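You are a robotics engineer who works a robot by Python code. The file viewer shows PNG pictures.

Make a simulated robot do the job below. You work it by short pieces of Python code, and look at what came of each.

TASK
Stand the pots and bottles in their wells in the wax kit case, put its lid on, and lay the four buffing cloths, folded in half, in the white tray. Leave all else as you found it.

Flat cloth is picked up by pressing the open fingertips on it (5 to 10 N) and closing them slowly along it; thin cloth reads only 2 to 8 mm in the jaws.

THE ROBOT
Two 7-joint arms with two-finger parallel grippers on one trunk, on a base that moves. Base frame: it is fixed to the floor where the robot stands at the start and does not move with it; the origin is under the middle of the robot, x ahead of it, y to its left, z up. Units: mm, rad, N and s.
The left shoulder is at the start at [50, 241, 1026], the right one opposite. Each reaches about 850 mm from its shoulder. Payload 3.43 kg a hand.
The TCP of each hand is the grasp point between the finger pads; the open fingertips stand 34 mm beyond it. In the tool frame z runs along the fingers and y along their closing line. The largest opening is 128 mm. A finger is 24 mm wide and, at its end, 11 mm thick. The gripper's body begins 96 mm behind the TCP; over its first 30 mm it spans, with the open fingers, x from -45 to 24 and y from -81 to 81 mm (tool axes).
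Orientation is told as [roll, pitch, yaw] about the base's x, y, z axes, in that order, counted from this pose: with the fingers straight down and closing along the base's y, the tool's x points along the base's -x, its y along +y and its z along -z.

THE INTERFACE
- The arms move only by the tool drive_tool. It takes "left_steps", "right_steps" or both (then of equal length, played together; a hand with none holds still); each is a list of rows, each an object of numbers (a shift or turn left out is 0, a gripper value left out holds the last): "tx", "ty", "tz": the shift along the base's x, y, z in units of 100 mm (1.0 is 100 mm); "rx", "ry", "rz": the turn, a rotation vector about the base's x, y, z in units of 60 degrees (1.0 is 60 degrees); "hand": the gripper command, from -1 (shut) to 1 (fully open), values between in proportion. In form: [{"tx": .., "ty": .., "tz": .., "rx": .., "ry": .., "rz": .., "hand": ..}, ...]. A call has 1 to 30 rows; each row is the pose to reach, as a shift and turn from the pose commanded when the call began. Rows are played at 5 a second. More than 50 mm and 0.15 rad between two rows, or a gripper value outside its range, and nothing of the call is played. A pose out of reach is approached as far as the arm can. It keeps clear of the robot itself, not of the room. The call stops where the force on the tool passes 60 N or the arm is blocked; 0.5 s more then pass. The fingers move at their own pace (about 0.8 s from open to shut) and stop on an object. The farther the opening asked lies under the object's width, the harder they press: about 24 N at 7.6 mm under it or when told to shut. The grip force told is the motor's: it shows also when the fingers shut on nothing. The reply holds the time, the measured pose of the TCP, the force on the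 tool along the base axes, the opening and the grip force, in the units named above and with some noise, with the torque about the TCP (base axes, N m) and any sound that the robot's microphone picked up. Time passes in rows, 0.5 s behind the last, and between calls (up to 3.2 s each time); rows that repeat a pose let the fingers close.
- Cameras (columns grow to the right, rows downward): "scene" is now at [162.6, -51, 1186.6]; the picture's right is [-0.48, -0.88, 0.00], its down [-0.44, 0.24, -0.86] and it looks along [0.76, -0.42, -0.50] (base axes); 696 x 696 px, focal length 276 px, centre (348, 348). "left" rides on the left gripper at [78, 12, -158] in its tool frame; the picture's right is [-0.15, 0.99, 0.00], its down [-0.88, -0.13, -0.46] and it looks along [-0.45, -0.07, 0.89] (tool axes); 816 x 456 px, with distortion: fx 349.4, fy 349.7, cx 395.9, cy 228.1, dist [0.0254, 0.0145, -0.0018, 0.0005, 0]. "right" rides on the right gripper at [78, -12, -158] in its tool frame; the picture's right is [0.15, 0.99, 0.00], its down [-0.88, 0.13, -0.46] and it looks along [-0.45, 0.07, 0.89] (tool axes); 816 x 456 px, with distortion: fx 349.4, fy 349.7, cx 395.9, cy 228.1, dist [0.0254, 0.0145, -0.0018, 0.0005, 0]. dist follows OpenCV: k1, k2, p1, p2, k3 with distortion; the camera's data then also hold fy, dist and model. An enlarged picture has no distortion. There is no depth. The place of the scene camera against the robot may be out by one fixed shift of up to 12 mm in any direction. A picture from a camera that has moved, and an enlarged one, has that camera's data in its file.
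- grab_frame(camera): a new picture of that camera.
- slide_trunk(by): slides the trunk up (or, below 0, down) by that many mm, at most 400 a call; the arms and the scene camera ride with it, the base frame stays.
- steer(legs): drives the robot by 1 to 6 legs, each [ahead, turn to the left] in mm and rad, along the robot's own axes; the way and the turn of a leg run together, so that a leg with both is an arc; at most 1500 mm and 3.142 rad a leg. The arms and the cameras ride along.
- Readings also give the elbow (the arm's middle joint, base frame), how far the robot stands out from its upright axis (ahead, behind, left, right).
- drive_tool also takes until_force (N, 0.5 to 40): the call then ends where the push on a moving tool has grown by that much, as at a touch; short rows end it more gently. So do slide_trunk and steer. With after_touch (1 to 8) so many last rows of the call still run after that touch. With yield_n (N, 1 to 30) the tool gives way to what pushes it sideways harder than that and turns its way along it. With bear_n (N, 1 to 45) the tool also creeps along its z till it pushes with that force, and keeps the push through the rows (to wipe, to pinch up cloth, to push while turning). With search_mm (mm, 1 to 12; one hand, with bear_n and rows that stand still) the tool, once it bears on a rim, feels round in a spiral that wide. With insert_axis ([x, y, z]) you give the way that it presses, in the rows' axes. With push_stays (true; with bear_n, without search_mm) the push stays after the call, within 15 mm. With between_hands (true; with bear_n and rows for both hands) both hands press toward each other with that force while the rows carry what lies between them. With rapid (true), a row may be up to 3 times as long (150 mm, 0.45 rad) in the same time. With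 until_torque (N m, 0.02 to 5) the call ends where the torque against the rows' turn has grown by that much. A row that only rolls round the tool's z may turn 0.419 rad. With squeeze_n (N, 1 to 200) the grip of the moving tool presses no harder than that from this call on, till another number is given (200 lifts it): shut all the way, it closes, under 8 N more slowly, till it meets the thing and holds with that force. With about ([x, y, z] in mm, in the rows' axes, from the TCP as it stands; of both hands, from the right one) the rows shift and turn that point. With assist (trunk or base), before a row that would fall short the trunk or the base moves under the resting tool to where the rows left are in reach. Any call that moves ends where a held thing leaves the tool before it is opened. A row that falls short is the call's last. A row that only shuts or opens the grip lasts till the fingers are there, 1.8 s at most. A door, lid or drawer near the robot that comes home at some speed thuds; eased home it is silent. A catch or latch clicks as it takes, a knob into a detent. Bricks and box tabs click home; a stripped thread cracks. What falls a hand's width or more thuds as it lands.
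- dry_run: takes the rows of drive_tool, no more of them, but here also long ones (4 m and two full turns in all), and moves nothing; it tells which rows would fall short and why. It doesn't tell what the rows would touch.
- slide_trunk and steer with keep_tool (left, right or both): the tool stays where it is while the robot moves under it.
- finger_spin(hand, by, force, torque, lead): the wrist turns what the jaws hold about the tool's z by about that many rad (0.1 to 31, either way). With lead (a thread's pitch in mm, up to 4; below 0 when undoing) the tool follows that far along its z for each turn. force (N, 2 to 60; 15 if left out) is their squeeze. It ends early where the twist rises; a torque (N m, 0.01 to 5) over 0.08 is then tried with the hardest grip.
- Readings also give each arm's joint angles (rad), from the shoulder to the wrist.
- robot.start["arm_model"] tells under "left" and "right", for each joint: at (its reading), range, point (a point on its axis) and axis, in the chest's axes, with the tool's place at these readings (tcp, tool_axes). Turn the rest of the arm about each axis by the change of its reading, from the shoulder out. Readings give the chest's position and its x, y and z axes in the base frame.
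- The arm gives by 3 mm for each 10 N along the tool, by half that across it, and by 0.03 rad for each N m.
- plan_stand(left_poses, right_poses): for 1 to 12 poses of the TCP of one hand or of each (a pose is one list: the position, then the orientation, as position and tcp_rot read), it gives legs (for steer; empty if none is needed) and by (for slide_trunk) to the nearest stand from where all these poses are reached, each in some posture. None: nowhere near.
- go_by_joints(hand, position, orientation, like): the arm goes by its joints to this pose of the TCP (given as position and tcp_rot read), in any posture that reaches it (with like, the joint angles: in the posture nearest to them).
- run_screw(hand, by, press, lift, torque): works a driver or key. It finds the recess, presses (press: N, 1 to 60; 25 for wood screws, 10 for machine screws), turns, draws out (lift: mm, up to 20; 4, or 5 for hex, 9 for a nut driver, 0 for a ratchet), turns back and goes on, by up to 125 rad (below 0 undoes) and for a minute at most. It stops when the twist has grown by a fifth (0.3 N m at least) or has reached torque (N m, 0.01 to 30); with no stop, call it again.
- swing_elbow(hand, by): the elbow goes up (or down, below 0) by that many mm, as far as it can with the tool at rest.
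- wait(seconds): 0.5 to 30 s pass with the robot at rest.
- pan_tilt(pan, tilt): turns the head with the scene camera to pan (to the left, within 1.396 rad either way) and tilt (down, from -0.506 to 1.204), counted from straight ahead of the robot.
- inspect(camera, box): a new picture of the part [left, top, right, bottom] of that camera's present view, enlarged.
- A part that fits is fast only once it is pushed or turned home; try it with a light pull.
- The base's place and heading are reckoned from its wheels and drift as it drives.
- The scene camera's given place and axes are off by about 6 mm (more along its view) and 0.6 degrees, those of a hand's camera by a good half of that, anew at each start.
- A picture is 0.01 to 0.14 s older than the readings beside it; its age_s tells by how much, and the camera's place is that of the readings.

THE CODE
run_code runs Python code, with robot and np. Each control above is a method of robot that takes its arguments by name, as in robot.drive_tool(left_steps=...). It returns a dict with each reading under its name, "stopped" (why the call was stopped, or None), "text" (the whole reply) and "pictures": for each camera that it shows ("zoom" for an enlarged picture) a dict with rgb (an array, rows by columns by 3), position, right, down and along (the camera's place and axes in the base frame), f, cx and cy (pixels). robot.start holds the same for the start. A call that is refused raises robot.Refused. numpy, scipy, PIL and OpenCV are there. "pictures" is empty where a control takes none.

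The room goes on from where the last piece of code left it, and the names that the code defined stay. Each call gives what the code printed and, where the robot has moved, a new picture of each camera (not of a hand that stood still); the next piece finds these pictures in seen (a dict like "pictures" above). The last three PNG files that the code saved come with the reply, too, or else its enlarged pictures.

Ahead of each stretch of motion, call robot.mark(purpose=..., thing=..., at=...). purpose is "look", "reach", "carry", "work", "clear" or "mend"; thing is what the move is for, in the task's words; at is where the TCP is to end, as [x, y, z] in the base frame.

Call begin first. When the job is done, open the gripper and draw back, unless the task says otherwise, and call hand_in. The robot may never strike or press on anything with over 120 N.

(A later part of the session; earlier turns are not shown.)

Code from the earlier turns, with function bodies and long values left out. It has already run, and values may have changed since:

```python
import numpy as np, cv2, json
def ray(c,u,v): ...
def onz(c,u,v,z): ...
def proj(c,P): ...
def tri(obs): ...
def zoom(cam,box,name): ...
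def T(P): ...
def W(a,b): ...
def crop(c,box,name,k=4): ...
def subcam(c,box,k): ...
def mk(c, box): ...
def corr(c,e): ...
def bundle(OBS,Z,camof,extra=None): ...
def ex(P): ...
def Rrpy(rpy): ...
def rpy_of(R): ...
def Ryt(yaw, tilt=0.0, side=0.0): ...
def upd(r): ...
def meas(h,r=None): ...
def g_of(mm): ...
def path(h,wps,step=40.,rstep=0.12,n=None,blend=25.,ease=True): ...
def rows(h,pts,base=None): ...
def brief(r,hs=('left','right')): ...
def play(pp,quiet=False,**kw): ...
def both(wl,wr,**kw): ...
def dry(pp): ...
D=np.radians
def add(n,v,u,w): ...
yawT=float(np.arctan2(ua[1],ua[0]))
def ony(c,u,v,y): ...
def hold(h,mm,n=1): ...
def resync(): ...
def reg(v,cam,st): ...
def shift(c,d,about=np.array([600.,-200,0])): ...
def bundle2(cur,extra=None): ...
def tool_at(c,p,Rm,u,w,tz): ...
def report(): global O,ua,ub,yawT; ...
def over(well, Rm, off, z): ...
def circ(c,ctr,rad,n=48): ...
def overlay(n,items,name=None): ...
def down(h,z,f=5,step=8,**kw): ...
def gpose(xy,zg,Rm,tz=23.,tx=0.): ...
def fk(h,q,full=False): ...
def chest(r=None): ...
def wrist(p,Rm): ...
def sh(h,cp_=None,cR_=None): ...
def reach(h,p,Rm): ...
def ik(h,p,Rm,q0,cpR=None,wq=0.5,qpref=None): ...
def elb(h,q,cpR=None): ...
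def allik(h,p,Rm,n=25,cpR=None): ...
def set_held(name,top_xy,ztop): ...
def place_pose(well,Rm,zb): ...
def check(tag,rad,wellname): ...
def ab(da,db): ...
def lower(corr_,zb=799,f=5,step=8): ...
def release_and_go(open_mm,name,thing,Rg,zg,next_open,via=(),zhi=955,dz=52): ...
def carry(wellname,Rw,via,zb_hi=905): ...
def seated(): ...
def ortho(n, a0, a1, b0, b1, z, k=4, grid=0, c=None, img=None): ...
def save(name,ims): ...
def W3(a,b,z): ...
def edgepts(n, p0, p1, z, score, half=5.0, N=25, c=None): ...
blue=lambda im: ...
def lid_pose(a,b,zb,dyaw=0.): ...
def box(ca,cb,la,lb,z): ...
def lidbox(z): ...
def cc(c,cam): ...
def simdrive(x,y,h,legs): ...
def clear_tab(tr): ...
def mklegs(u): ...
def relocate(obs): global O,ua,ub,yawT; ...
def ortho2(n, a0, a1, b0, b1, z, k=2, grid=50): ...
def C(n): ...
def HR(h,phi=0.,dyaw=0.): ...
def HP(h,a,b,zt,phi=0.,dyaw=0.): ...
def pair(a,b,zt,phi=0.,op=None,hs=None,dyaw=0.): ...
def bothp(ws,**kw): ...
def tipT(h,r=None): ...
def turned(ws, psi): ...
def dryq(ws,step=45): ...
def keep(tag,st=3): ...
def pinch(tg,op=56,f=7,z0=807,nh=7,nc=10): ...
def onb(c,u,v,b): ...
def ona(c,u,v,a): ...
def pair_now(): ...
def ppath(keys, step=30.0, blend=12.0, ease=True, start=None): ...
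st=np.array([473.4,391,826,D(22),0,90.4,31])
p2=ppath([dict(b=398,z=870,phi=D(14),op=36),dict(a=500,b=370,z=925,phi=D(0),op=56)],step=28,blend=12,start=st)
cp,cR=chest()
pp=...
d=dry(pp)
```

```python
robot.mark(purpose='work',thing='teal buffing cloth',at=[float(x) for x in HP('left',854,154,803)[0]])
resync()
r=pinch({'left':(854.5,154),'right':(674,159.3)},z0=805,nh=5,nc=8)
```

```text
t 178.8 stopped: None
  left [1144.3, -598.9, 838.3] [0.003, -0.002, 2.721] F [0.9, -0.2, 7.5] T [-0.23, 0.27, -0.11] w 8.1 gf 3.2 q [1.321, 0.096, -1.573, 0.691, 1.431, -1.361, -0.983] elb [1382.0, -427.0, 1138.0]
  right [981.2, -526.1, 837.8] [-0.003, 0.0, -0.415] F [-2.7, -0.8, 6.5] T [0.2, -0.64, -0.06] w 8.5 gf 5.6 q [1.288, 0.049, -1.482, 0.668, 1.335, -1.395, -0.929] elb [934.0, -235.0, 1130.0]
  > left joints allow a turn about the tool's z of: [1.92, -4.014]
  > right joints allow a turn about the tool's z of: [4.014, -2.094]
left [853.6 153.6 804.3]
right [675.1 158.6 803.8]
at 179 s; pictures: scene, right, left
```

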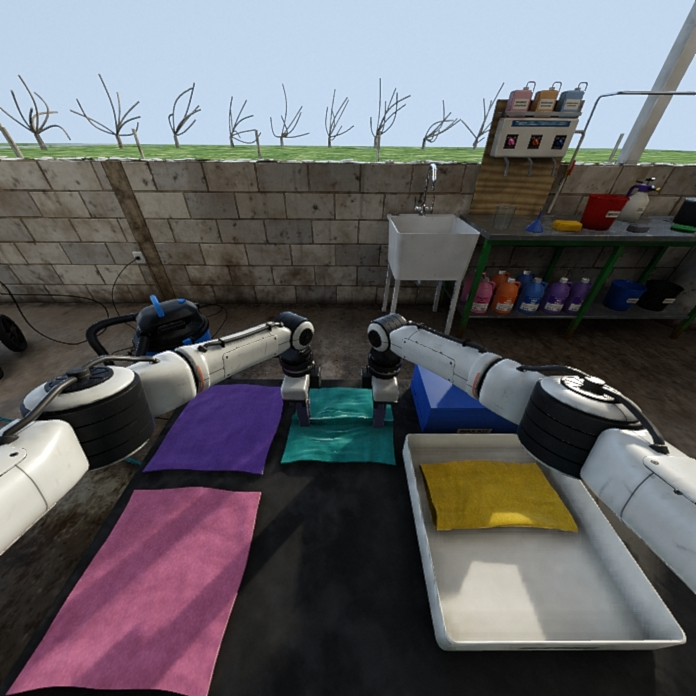

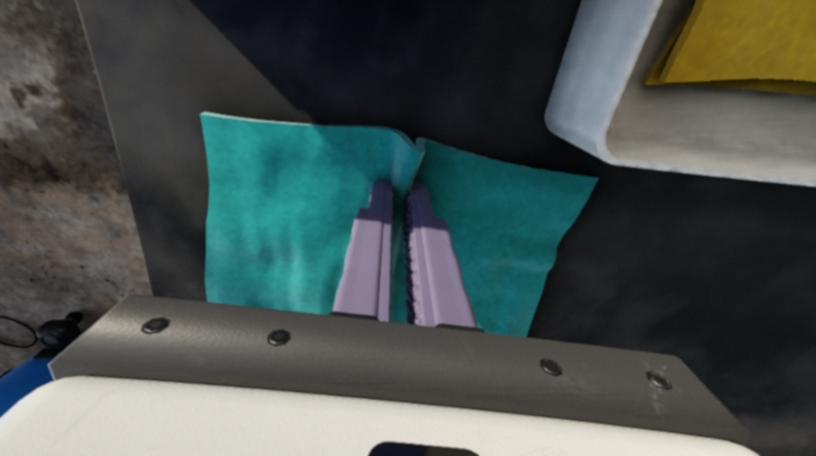

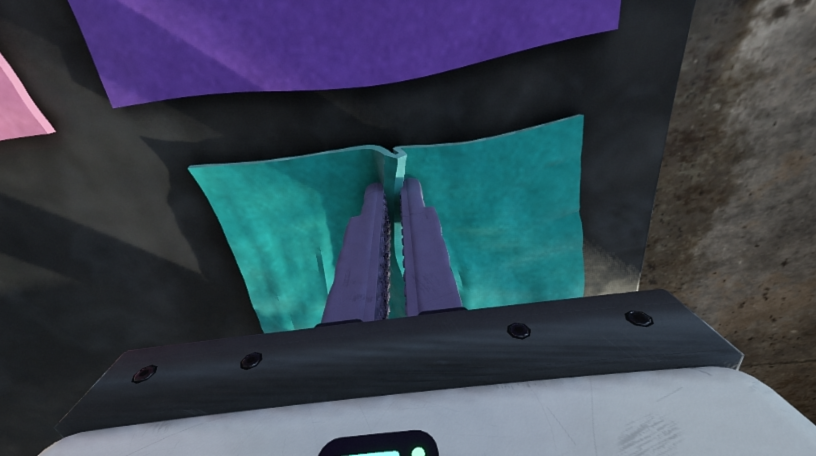

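```python
robot.mark(purpose='carry',thing='teal buffing cloth',at=[float(x) for x in HP('left',563,500,820)[0]])
resync(); print(pair_now())
pp=ppath([dict(z=935),dict(b=215,z=998),dict(b=340,z=998)],step=26,blend=20)
d=dry(pp)
if d['text'].startswith('every'):
    r=play(pp); keep('39')
    if min(r['left_gripper_width'],r['right_gripper_width'])>3:
        r=upd(robot.steer(legs=[[0,-D(13)]])); resync(); cp,cR=chest(); print(T(cp),np.degrees(np.arctan2(cR[1,0],cR[0,0])-yawT),pair_now())
```

```text
[764.3 156.1 804.1   0.   -0.   89.3   0. ]
every row is in reach
t 182.5 stopped: None
  left [1214.5, -428.7, 1028.9] [0.0, 0.007, 2.721] F [1.2, 0.5, 0.8] T [-0.11, 0.27, -0.11] w 4.6 gf 23.6 q [1.599, 0.527, -1.438, 1.852, 1.632, -1.712, -0.262] elb [1510.0, -455.0, 1223.0]
  right [1050.7, -355.8, 1027.9] [-0.002, -0.002, -0.422] F [-1.6, -0.8, 0.3] T [0.06, -0.59, -0.04] w 4.6 gf 24.1 q [1.553, 0.48, -1.388, 1.843, 1.602, -1.742, -0.185] elb [819.0, -171.0, 1212.0]
  > left joints allow a turn about the tool's z of: [2.618, -3.316]
  > right joints allow a turn about the tool's z of: [3.142, -2.793]
[759.8 756.4] -103.43382813454998 [671.  349.5 994.3   0.   -0.3  89.9   0. ]
at 184 s; pictures: scene, right, left
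```

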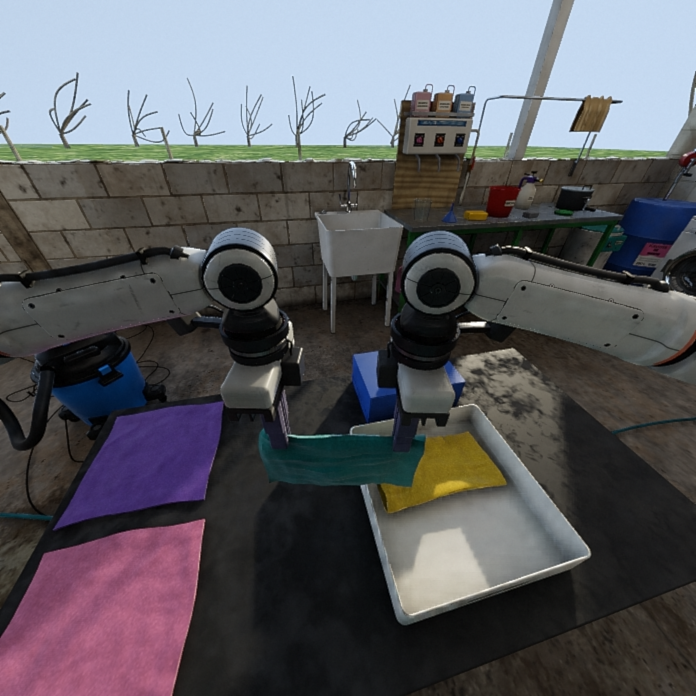

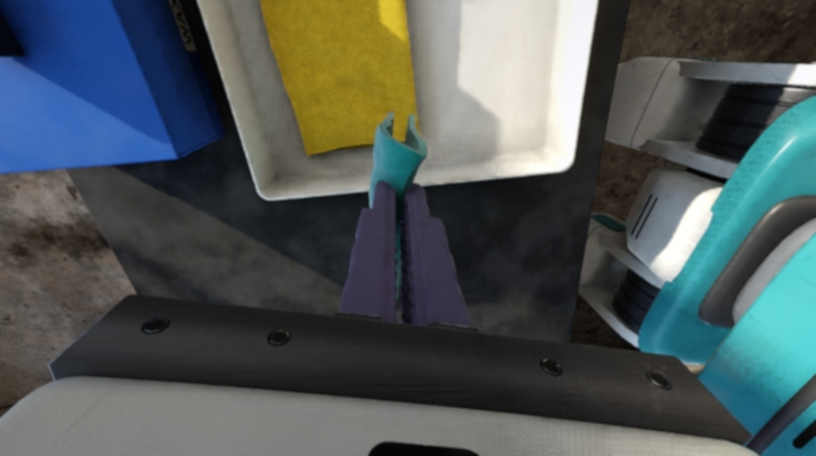

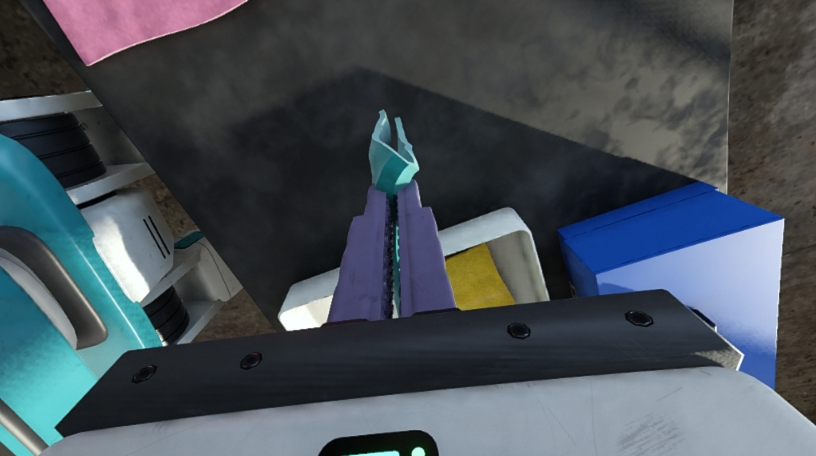

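```python
print('lid',T(onz(C('R39'),177,159,894)) if False else '')
keep('40'); print('lid corner',T(onz(C('R40'),177,159,894)),T(onz(C('L40'),596,274,894)))
pp=ppath([dict(a=520,b=378,z=996,dy=D(-1),phi=D(6)),dict(a=474,b=383,z=985,dy=0,phi=D(10)),dict(b=385,z=945)],step=30,blend=12)
st=np.array([474,385,945,D(10),0,pair_now()[5],0])
p2=ppath([dict(b=392,z=929),dict(b=414,z=914),dict(b=460,z=862,phi=D(8)),dict(b=501,z=820,phi=D(2))],step=14,blend=6,start=st)
pp={h:pp[h][:-1]+p2[h][1:] for h in pp}; print(len(pp['left'])); d=dry(pp)
if d['text'].startswith('every'):
    r=play(pp); print(pair_now()); keep('41')
    zoom('left',[200,40,600,320],'l41'); zoom('right',[200,40,600,320],'r41')
    for v,cm in(('l41','left'),('r41','right')): reg(v,cm,3)
```

```text
lid 
lid corner [569.8 186.9] [566.3 187.9]
24
every row is in reach
t 190.1 stopped: None
  left [1009.1, -166.0, 854.3] [0.038, 0.005, 2.745] F [-0.5, 0.0, 0.9] T [0.14, 0.02, -0.16] w 4.6 gf 22.1 q [1.333, -0.211, -1.772, 1.573, 1.304, -1.449, 0.487] elb [1215.0, -373.0, 1138.0]
  right [843.4, -97.0, 854.3] [-0.038, -0.002, -0.387] F [-2.3, -1.2, 1.6] T [-0.04, -0.67, -0.04] w 4.6 gf 23.8 q [1.114, 1.297, -1.525, 2.213, 1.204, -1.304, -0.848] elb [771.0, 192.0, 1167.0]
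  > left joints allow a turn about the tool's z of: [3.491, -2.967]
  > right joints allow a turn about the tool's z of: [3.84, -2.094]
[473.8 501.2 820.3   0.   -0.   89.8   0. ]
at 190 s; pictures: scene, right, left, l41.png, r41.png
```

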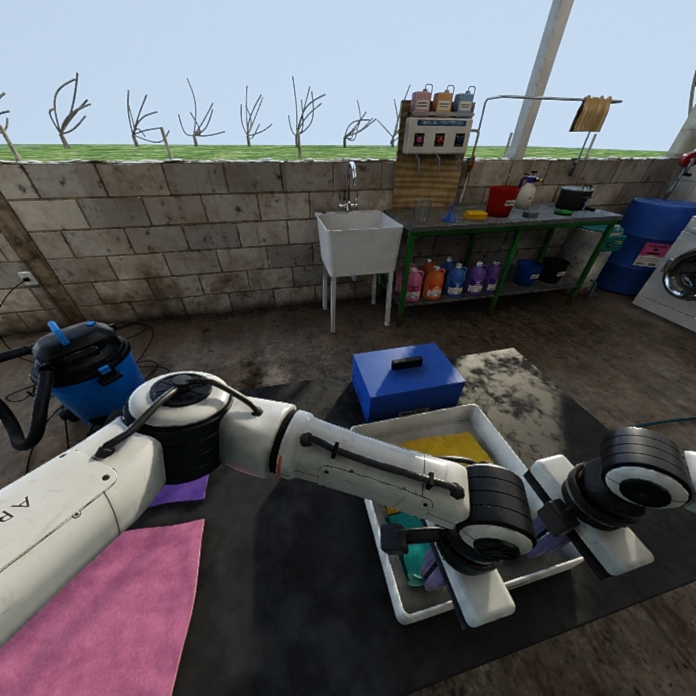

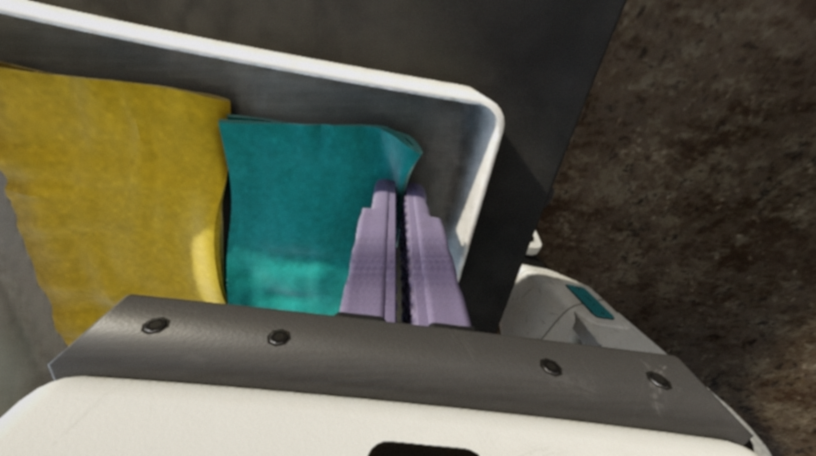

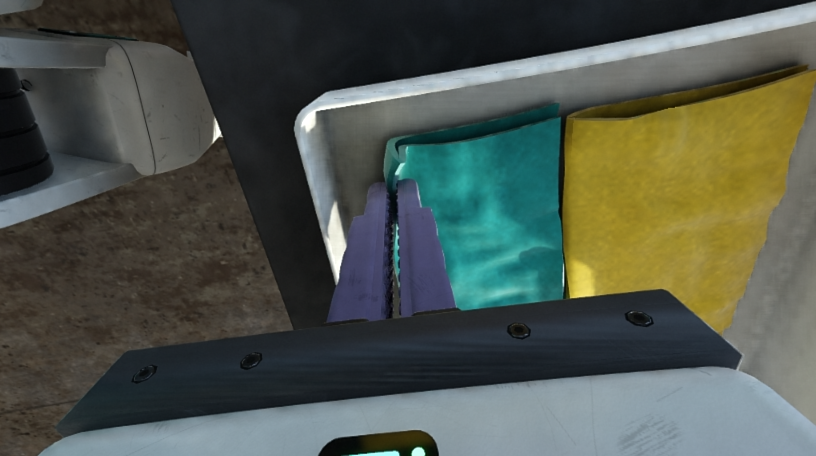

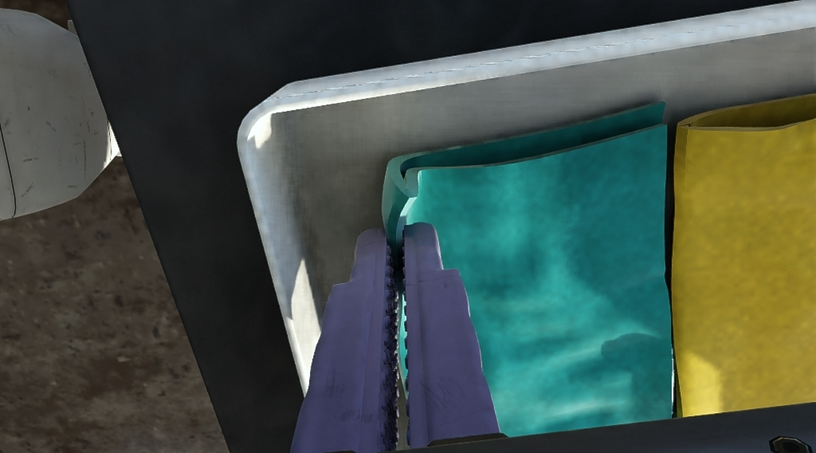

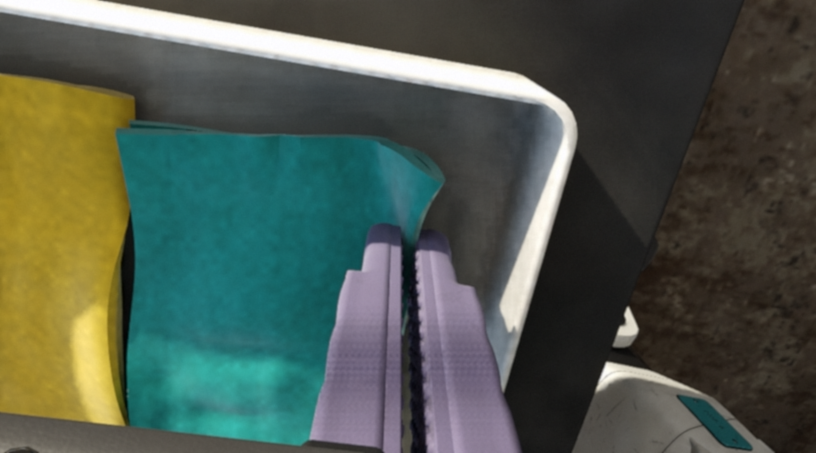

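```python
def let_go_near(b0,z0):
    hs=pair_now()[5]
    pp=ppath([dict(b=b0,z=z0+1,op=12,phi=D(1)),dict(b=b0-1,z=z0+3,op=20,phi=0),dict(b=b0,z=z0+9,op=21)],step=3.2,blend=0,ease=False)
    st=np.array([474,b0,z0+9,0,0,hs,21])
    p2=ppath([dict(b=b0+3,z=z0+35),dict(b=b0+3,z=885,op=22),dict(a=520,b=455,z=925,op=56)],step=26,blend=10,start=st)
    return {h:pp[h]+p2[h] for h in pp}
robot.mark(purpose='clear',thing='teal buffing cloth',at=[float(x) for x in HP('left',610,455,925)[0]])
pp=let_go_near(501,820); d=dry(pp)
if d['text'].startswith('every'):
    r=play(pp); keep('42')
    save('o1',[ortho2('R42',310,640,220,545,814,1.6),ortho2('L42',310,640,220,545,814,1.6)])
    robot.mark(purpose='reach',thing='pink buffing cloth',at=[float(x) for x in HP('left',1140,443,804)[0]])
    r=upd(robot.steer(legs=[[0,D(26)]])); resync(); cp,cR=chest(); print(T(cp),np.degrees(np.arctan2(cR[1,0],cR[0,0])-yawT),pair_now())
    zoom('scene',[340,330,696,696],'s42'); reg('s42','scene',3)
    pp=ppath([dict(a=800,b=400,z=915,dy=D(12)),dict(a=1020,b=440,z=875,dy=D(0),hs=90,phi=0),dict(a=1050,b=446,z=845,dy=D(-1.5)),dict(z=816)],step=38,blend=14)
    d=dry(pp)
    if d['text'].startswith('every'): r=play(pp); print(tipT('left'),tipT('right')); keep('43'); save('o2',[ortho2('L43',1075,1205,290,610,804,2.2),ortho2('R43',895,1025,290,610,804,2.2)])
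```

```text
every row is in reach
t 192.9 stopped: None
  left [1034.0, -227.3, 959.0] [0.004, 0.002, 2.751] F [0.5, 0.1, -0.3] T [-0.07, 0.24, -0.07] w 56.6 gf 0.1 q [1.497, 0.005, -1.564, 1.751, 1.497, -1.593, 0.408] elb [1257.0, -427.0, 1191.0]
  right [867.8, -158.3, 958.9] [0.003, 0.0, -0.391] F [-2.1, 1.5, 0.1] T [-0.48, -0.4, -0.01] w 56.6 gf 0.0 q [1.374, 1.079, -1.41, 2.168, 1.489, -1.614, -0.726] elb [754.0, 119.0, 1184.0]
  > left joints allow a turn about the tool's z of: [3.316, -2.618]
  > right joints allow a turn about the tool's z of: [3.665, -2.269]
[758.8 756.5] -77.51002087249331 [675.  380.8 924.7   0.    0.5  90.3  56. ]
every row is in reach
t 198.0 stopped: None
  left [1520.5, -440.4, 849.5] [-0.002, -0.002, 2.73] F [0.7, 0.6, 0.5] T [-0.28, 0.18, -0.09] w 56.6 gf 0.1 q [1.316, 1.14, -1.7, 1.983, 1.325, -1.288, -0.925] elb [1761.0, -284.0, 1174.0]
  right [1356.2, -367.1, 850.1] [0.002, 0.0, -0.417] F [-3.9, -0.7, 2.0] T [0.12, -0.99, 0.35] w 56.6 gf 0.1 q [1.211, -0.169, -1.621, 1.407, 1.22, -1.525, 0.267] elb [1063.0, -304.0, 1107.0]
  > left joints allow a turn about the tool's z of: [2.094, -3.84]
  > right joints allow a turn about the tool's z of: [2.967, -3.316]
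[1140.8  443.9  815.5] [961.  448.9 816.1]
at 198 s; pictures: scene, right, left, o1.png, s42.png, o2.png
```

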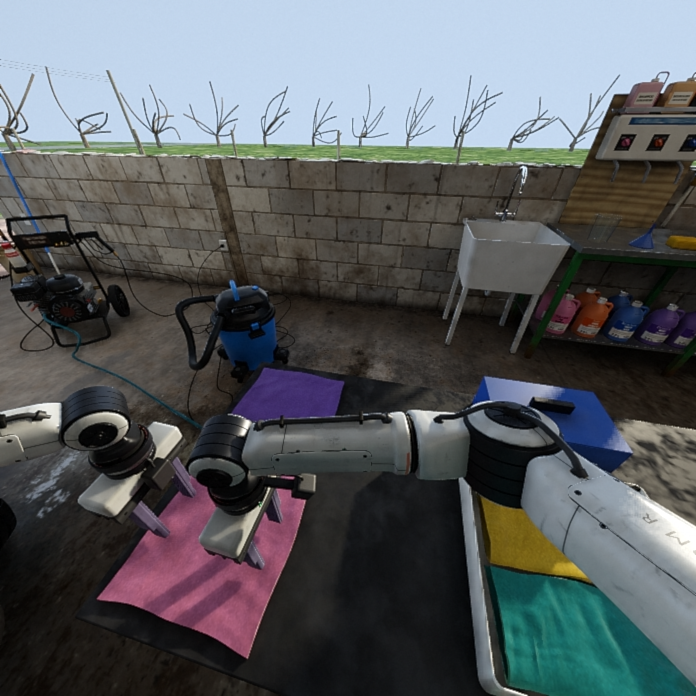

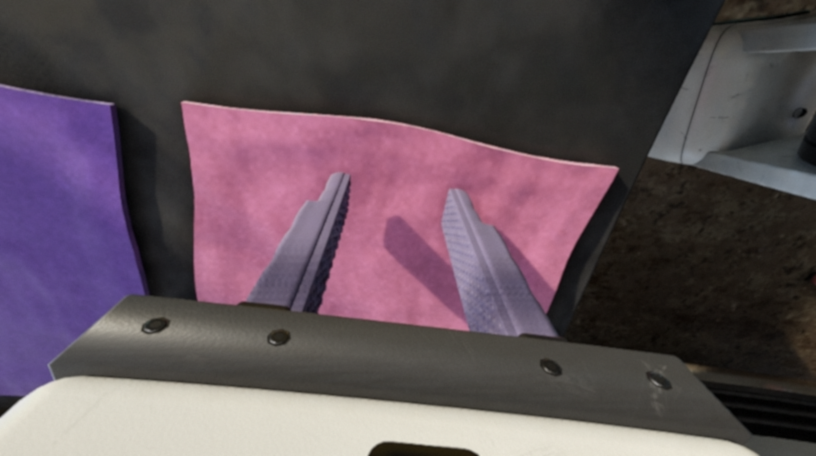

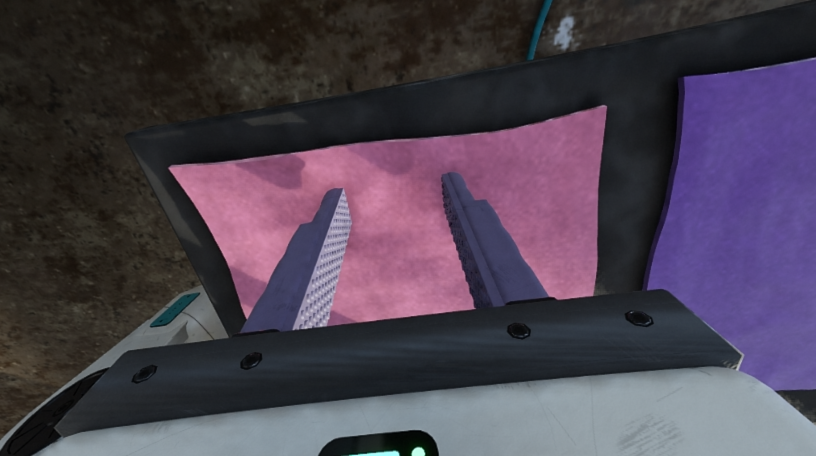

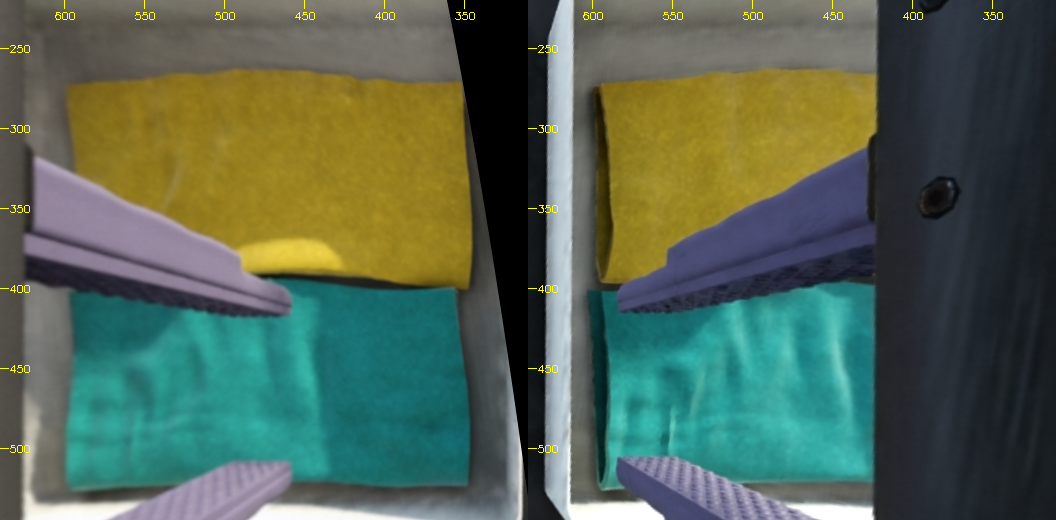

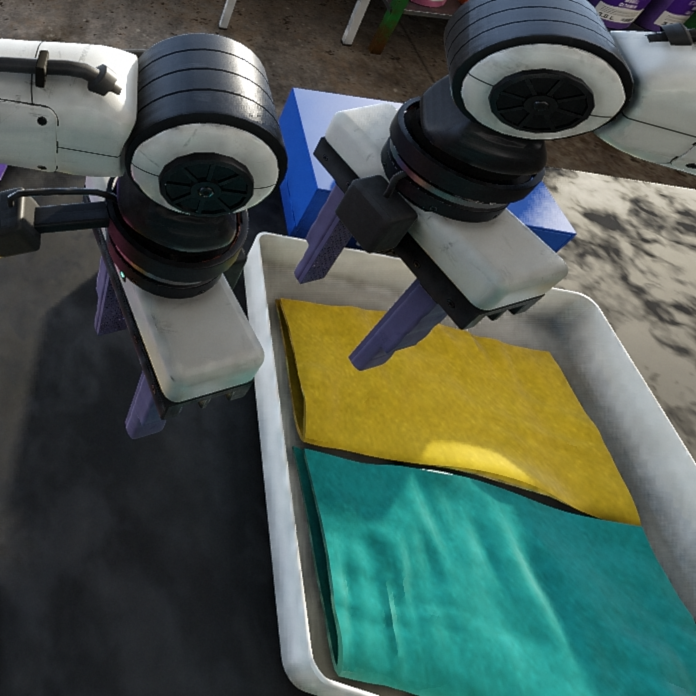

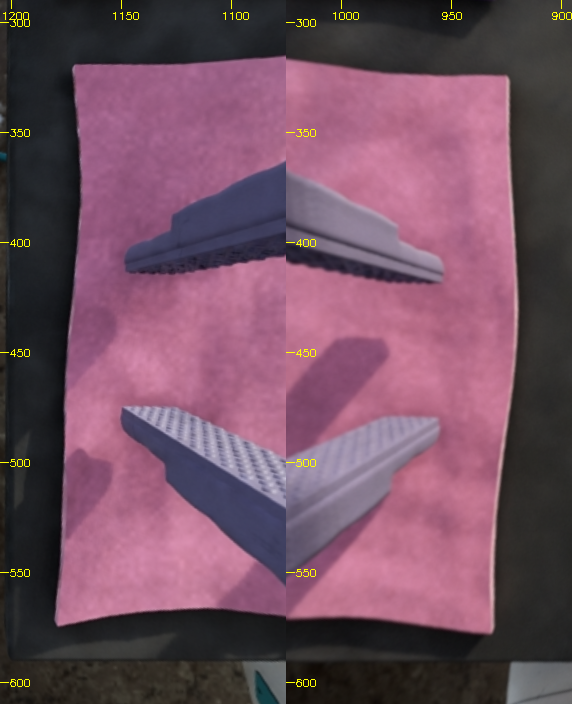

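```python
robot.mark(purpose='work',thing='pink buffing cloth',at=[float(x) for x in HP('left',1140,444,803)[0]])
resync()
r=pinch({'left':(1140.5,444.3),'right':(960.5,449.5)},z0=805,nh=5,nc=8); keep('44')
if min(r['left_gripper_width'],r['right_gripper_width'])>3:
    robot.mark(purpose='carry',thing='pink buffing cloth',at=[float(x) for x in HP('left',563,372,835)[0]])
    resync(); print(pair_now())
    pp=ppath([dict(z=935),dict(a=1000,b=425,z=1000)],step=26,blend=20)
    d=dry(pp)
    if d['text'].startswith('every'):
        r=play(pp); keep('45')
        if min(r['left_gripper_width'],r['right_gripper_width'])>3:
            r=upd(robot.steer(legs=[[0,-D(25)]])); resync(); cp,cR=chest(); print(T(cp),np.degrees(np.arctan2(cR[1,0],cR[0,0])-yawT),pair_now())
```

```text
t 207.1 stopped: None
  left [1518.9, -440.7, 838.3] [0.003, 0.0, 2.726] F [-0.3, 0.5, 6.6] T [-0.13, 0.19, -0.13] w 6.9 gf 6.9 q [1.286, 1.127, -1.7, 1.965, 1.299, -1.264, -0.925] elb [1759.0, -285.0, 1169.0]
  right [1355.6, -366.6, 837.7] [0.0, 0.0, -0.419] F [-2.9, -0.6, 6.9] T [0.14, -0.49, 0.18] w 7.6 gf 6.0 q [1.189, -0.169, -1.637, 1.389, 1.201, -1.506, 0.26] elb [1064.0, -301.0, 1100.0]
  > left joints allow a turn about the tool's z of: [2.094, -4.014]
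  > right joints allow a turn about the tool's z of: [2.967, -3.316]
left [1139.5  442.8  804.3]
right [960.3 449.1 803.7]
[1049.9  445.9  804.     0.    -0.    89.7    0. ]
every row is in reach
t 209.8 stopped: None
  left [1465.9, -439.7, 1030.5] [0.003, 0.0, 2.717] F [-0.5, 1.3, 0.8] T [-0.11, 0.02, 0.09] w 6.0 gf 5.1 q [1.635, 1.03, -1.48, 2.056, 1.667, -1.682, -0.789] elb [1737.0, -314.0, 1230.0]
  right [1301.4, -366.8, 1030.7] [0.002, 0.0, -0.428] F [0.4, -1.8, 0.4] T [0.29, -0.11, 0.03] w 6.4 gf 3.8 q [1.564, -0.002, -1.408, 1.658, 1.578, -1.731, 0.344] elb [1008.0, -322.0, 1218.0]
  > left joints allow a turn about the tool's z of: [2.094, -3.84]
  > right joints allow a turn about the tool's z of: [2.618, -3.316]
[759.  756.4] -102.813728913873 [835.5 354.7 996.5  -0.   -0.5  90.    0. ]
at 212 s; pictures: scene, right, left
```

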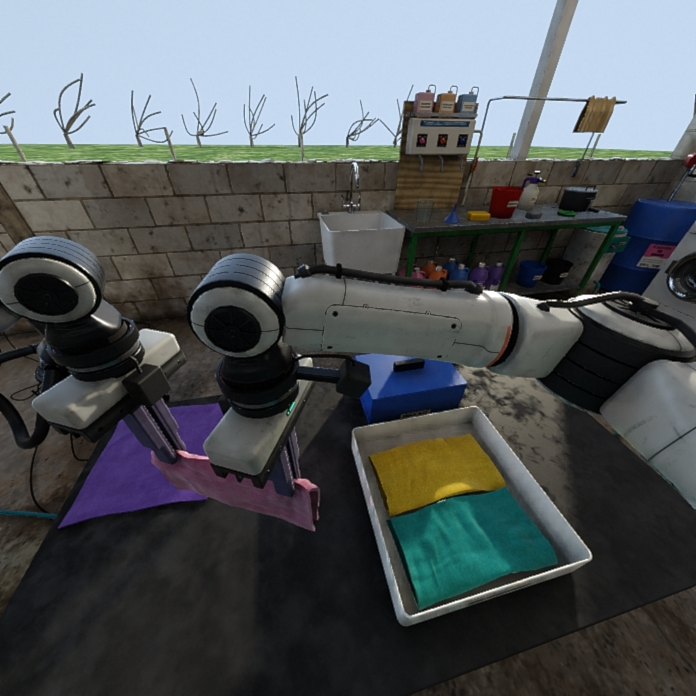

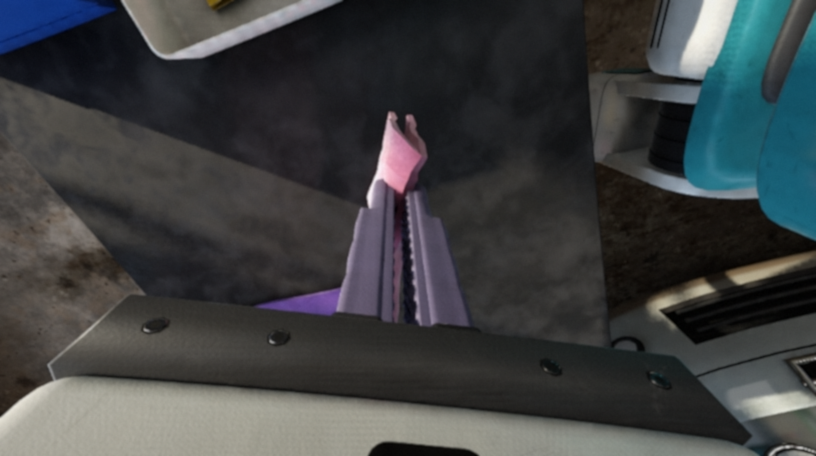

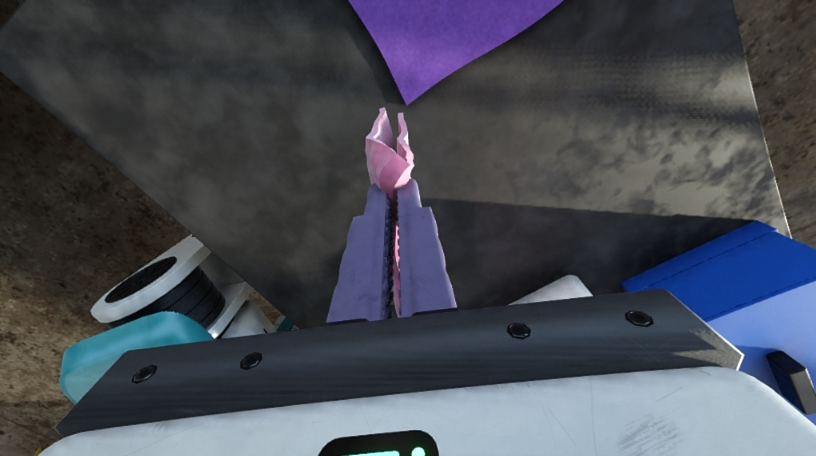

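```python
keep('46'); print('lid corner',T(onz(C('S46'),369,396,894)))
pp=ppath([dict(a=660,b=330,z=997,dy=D(-10),phi=D(3)),dict(a=510,b=295,z=994,dy=D(-1),phi=D(10)),dict(a=474,b=272,z=982,dy=0,phi=D(14)),dict(b=262,z=944,phi=D(15))],step=32,blend=12)
st=np.array([474,262,944,D(15),0,pair_now()[5],0])
p2=ppath([dict(b=264,z=932),dict(b=284,z=920),dict(b=331,z=874,phi=D(20)),dict(b=373,z=835,phi=D(22))],step=14,blend=6,start=st)
print(len(pp['left']),len(p2['left'])); d=dry({h:pp[h]+p2[h] for h in pp})
if d['text'].startswith('every'):
    r=play(pp,quiet=True); keep('47')
    if not r['stopped']: r=play(p2); print(pair_now()); keep('48')
    zoom('left',[200,40,600,320],'l48'); zoom('right',[200,40,600,320],'r48')
    for v,cm in(('l48','left'),('r48','right')): reg(v,cm,3)
```

```text
lid corner [574.9 175.5]
16 14
every row is in reach
t 221.0 stopped: None
  left [965.0, -274.2, 866.2] [0.382, 0.0, 2.747] F [-1.1, -0.8, -0.2] T [0.19, -0.09, 0.06] w 4.6 gf 24.2 q [1.438, -0.206, -1.878, 1.492, 1.101, -1.442, 0.459] elb [1217.0, -380.0, 1172.0]
  right [798.9, -205.4, 866.6] [-0.38, 0.0, -0.396] F [-1.7, -1.0, 0.9] T [0.12, -0.56, 0.06] w 6.2 gf 2.9 q [1.107, 1.197, -1.503, 2.086, 0.962, -1.061, -0.768] elb [763.0, 158.0, 1160.0]
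  > left joints allow a turn about the tool's z of: [2.967, -3.142]
  > right joints allow a turn about the tool's z of: [3.84, -2.269]
[474.  372.8 834.8   0.4  -0.   89.9   0. ]
at 221 s; pictures: scene, right, left, l48.png, r48.png
```

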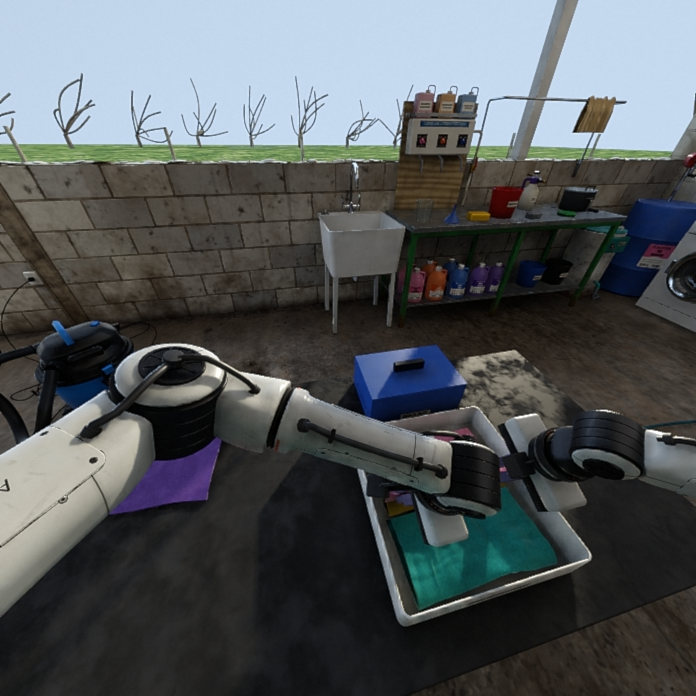

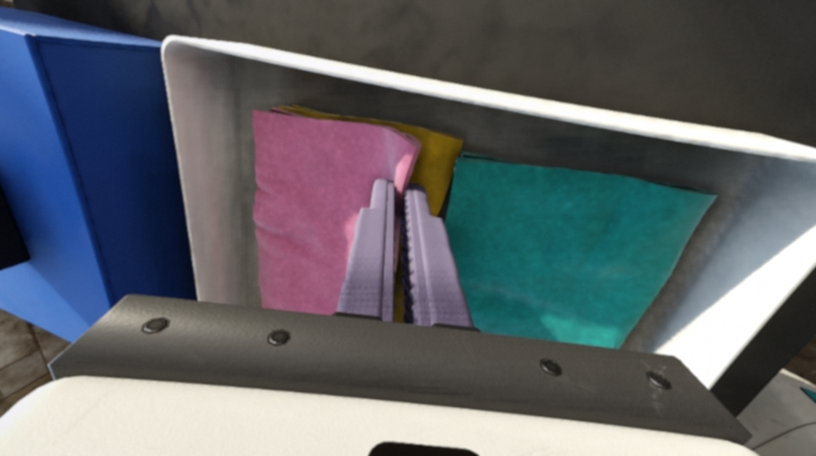

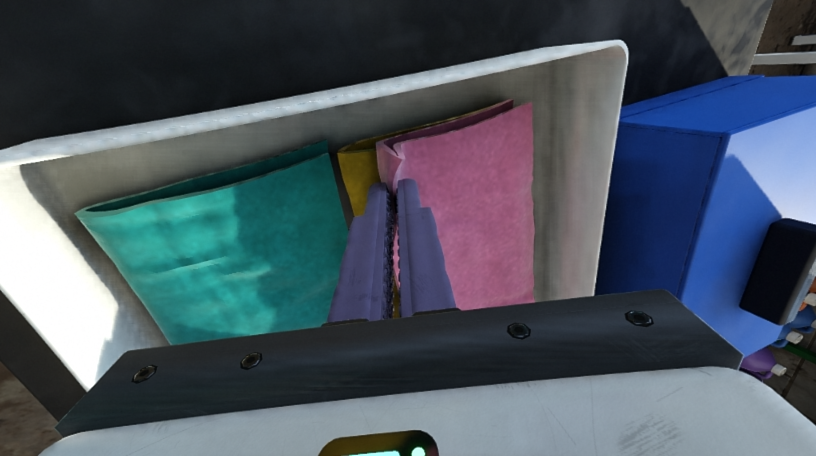

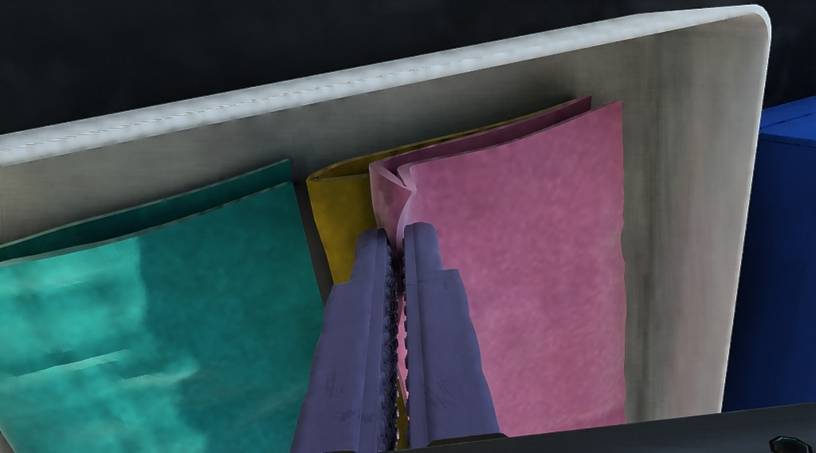

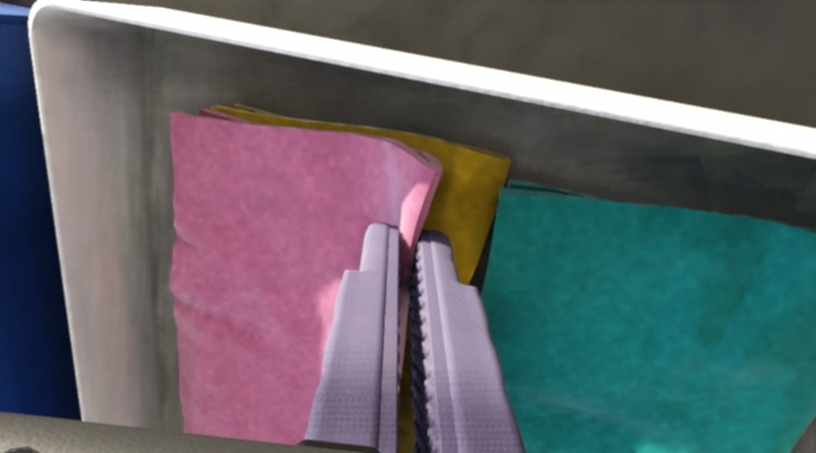

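```python
robot.mark(purpose='clear',thing='pink buffing cloth',at=[float(x) for x in HP('left',620,370,930)[0]])
hs=pair_now()[5]
pp=ppath([dict(b=378,z=836,op=14),dict(b=383,z=838,op=30),dict(b=385,z=843,op=31)],step=4.5,blend=0,ease=False)
st=np.array([474,385,843,D(22),0,hs,31])
p2=ppath([dict(b=392,z=885,phi=D(14),op=36),dict(a=520,b=375,z=925,phi=D(0),op=40)],step=28,blend=12,start=st)
pp={h:pp[h]+p2[h] for h in pp}; d=dry(pp)
if d['text'].startswith('every'):
    r=play(pp); keep('49')
    save('o1',[ortho2('R49',310,640,220,545,824,1.6),ortho2('L49',310,640,220,545,824,1.6)])
    for psi in (27,30,33):
        w=turned([pair(1000,300,900),pair(1048,248,830),pair(1048,248,799),pair(1048,430,799),pair(1048,430,825),pair(1048,335,825),pair(1048,335,799),pair(1048,335,935),pair(1000,400,1000)],D(psi))
        print(psi,[[round(reach(h,*x[h][:2])) for h in('left','right')] for x in w],dryq(w))
```

```text
every row is in reach
t 223.7 stopped: None
  left [1003.6, -301.3, 959.1] [0.0, 0.0, 2.747] F [0.4, -0.5, 0.5] T [0.1, 0.16, 0.07] w 39.6 gf 0.1 q [1.504, 0.049, -1.569, 1.538, 1.504, -1.567, 0.138] elb [1272.0, -436.0, 1197.0]
  right [837.5, -232.7, 959.5] [0.0, 0.0, -0.394] F [-2.2, 1.0, 0.8] T [-0.44, -0.69, -0.22] w 40.2 gf 0.0 q [1.368, 0.892, -1.386, 1.866, 1.457, -1.632, -0.833] elb [755.0, 56.0, 1179.0]
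  > left joints allow a turn about the tool's z of: [3.142, -2.793]
  > right joints allow a turn about the tool's z of: [3.84, -2.094]
27 [[477, 513], [548, 593], [556, 600], [392, 497], [382, 490], [468, 539], [476, 545], [452, 525], [380, 451]] every row is in reach
30 [[490, 500], [561, 581], [568, 588], [403, 487], [394, 479], [480, 528], [488, 534], [465, 513], [393, 440]] every row is in reach
33 [[503, 488], [573, 569], [581, 576], [415, 477], [406, 469], [493, 516], [500, 523], [477, 501], [405, 428]] every row is in reach
at 224 s; pictures: scene, right, left, o1.png
```

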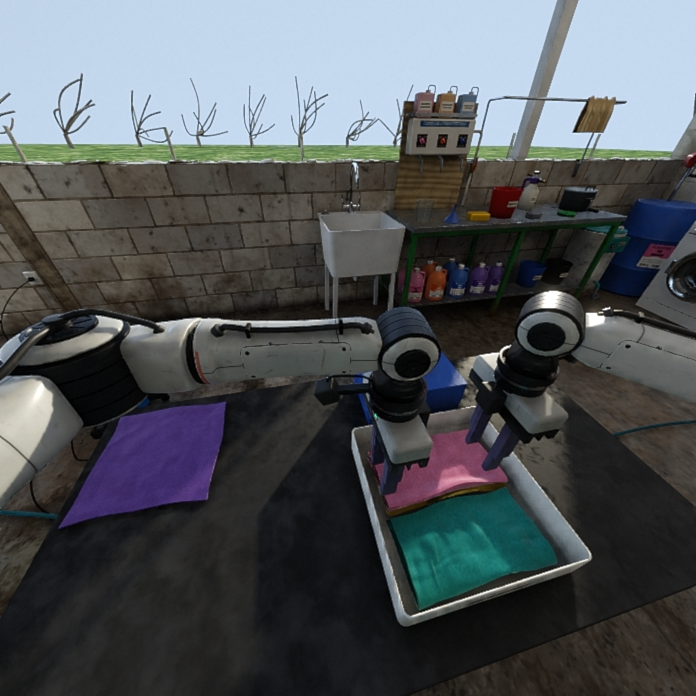

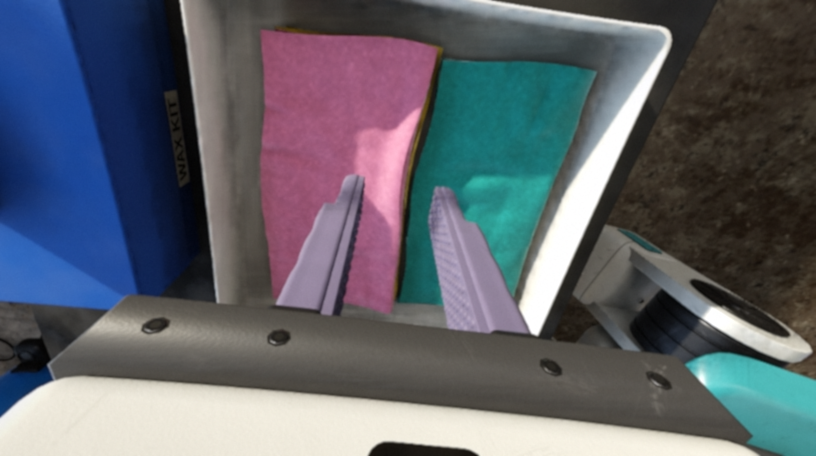

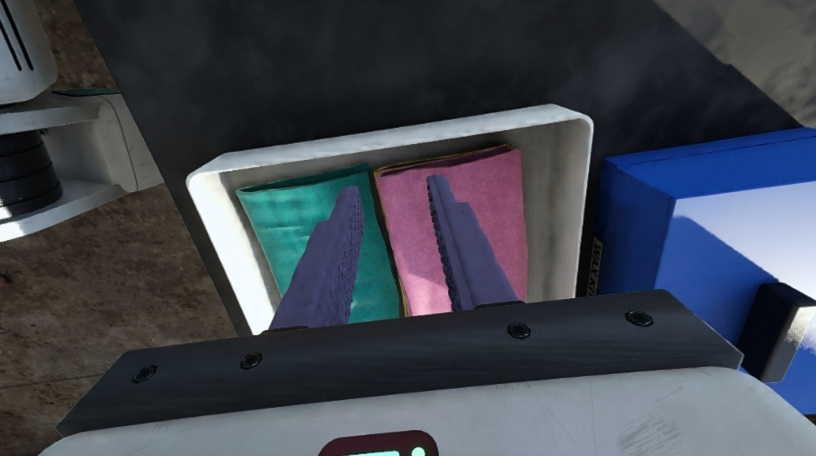

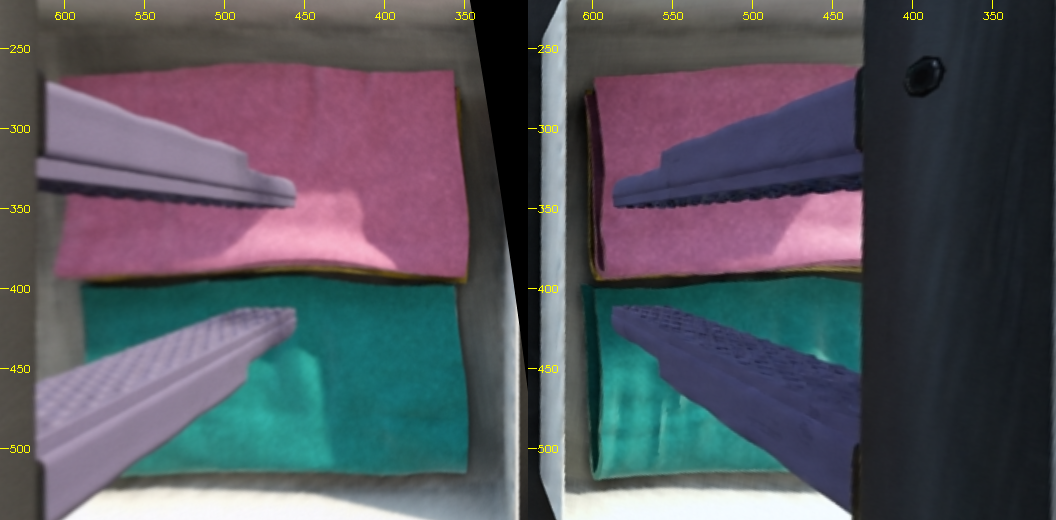

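```python
robot.mark(purpose='reach',thing='purple buffing cloth',at=[float(x) for x in HP('left',1138,243,804)[0]])
r=upd(robot.steer(legs=[[0,D(31)]])); resync(); cp,cR=chest(); print(T(cp),np.degrees(np.arctan2(cR[1,0],cR[0,0])-yawT),pair_now())
pp=ppath([dict(a=850,b=290,z=915,dy=D(14)),dict(a=1025,b=250,z=870,dy=D(0),hs=90,phi=0),dict(a=1048,b=244,z=842,dy=D(-1.5)),dict(z=815)],step=38,blend=14)
d=dry(pp)
if d['text'].startswith('every'): r=play(pp); print(tipT('left'),tipT('right')); keep('50'); save('o2',[ortho2('L50',1075,1205,0,320,804,2.2),ortho2('R50',895,1025,0,320,804,2.2)])
```

```text
[758.8 756.4] -72.39575878158321 [745.6 307.  925.5   0.    0.5  89.6  40. ]
every row is in reach
t 229.0 stopped: None
  left [1441.4, -626.8, 848.9] [0.002, 0.002, 2.724] F [1.1, 0.3, 0.8] T [-0.05, 0.29, 0.06] w 39.6 gf 0.0 q [1.358, 0.356, -1.625, 0.852, 1.501, -1.342, -1.395] elb [1588.0, -373.0, 1154.0]
  right [1276.0, -553.0, 848.8] [0.002, -0.002, -0.415] F [-2.0, -0.7, 1.4] T [-0.09, -0.5, 0.01] w 40.2 gf 0.0 q [1.276, -0.127, -1.489, 0.744, 1.286, -1.435, -0.361] elb [1077.0, -332.0, 1131.0]
  > left joints allow a turn about the tool's z of: [1.571, -4.363]
  > right joints allow a turn about the tool's z of: [3.316, -2.618]
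[1139.   241.2  814.9] [957.9 246.5 814.8]
at 229 s; pictures: scene, right, left, o2.png
```

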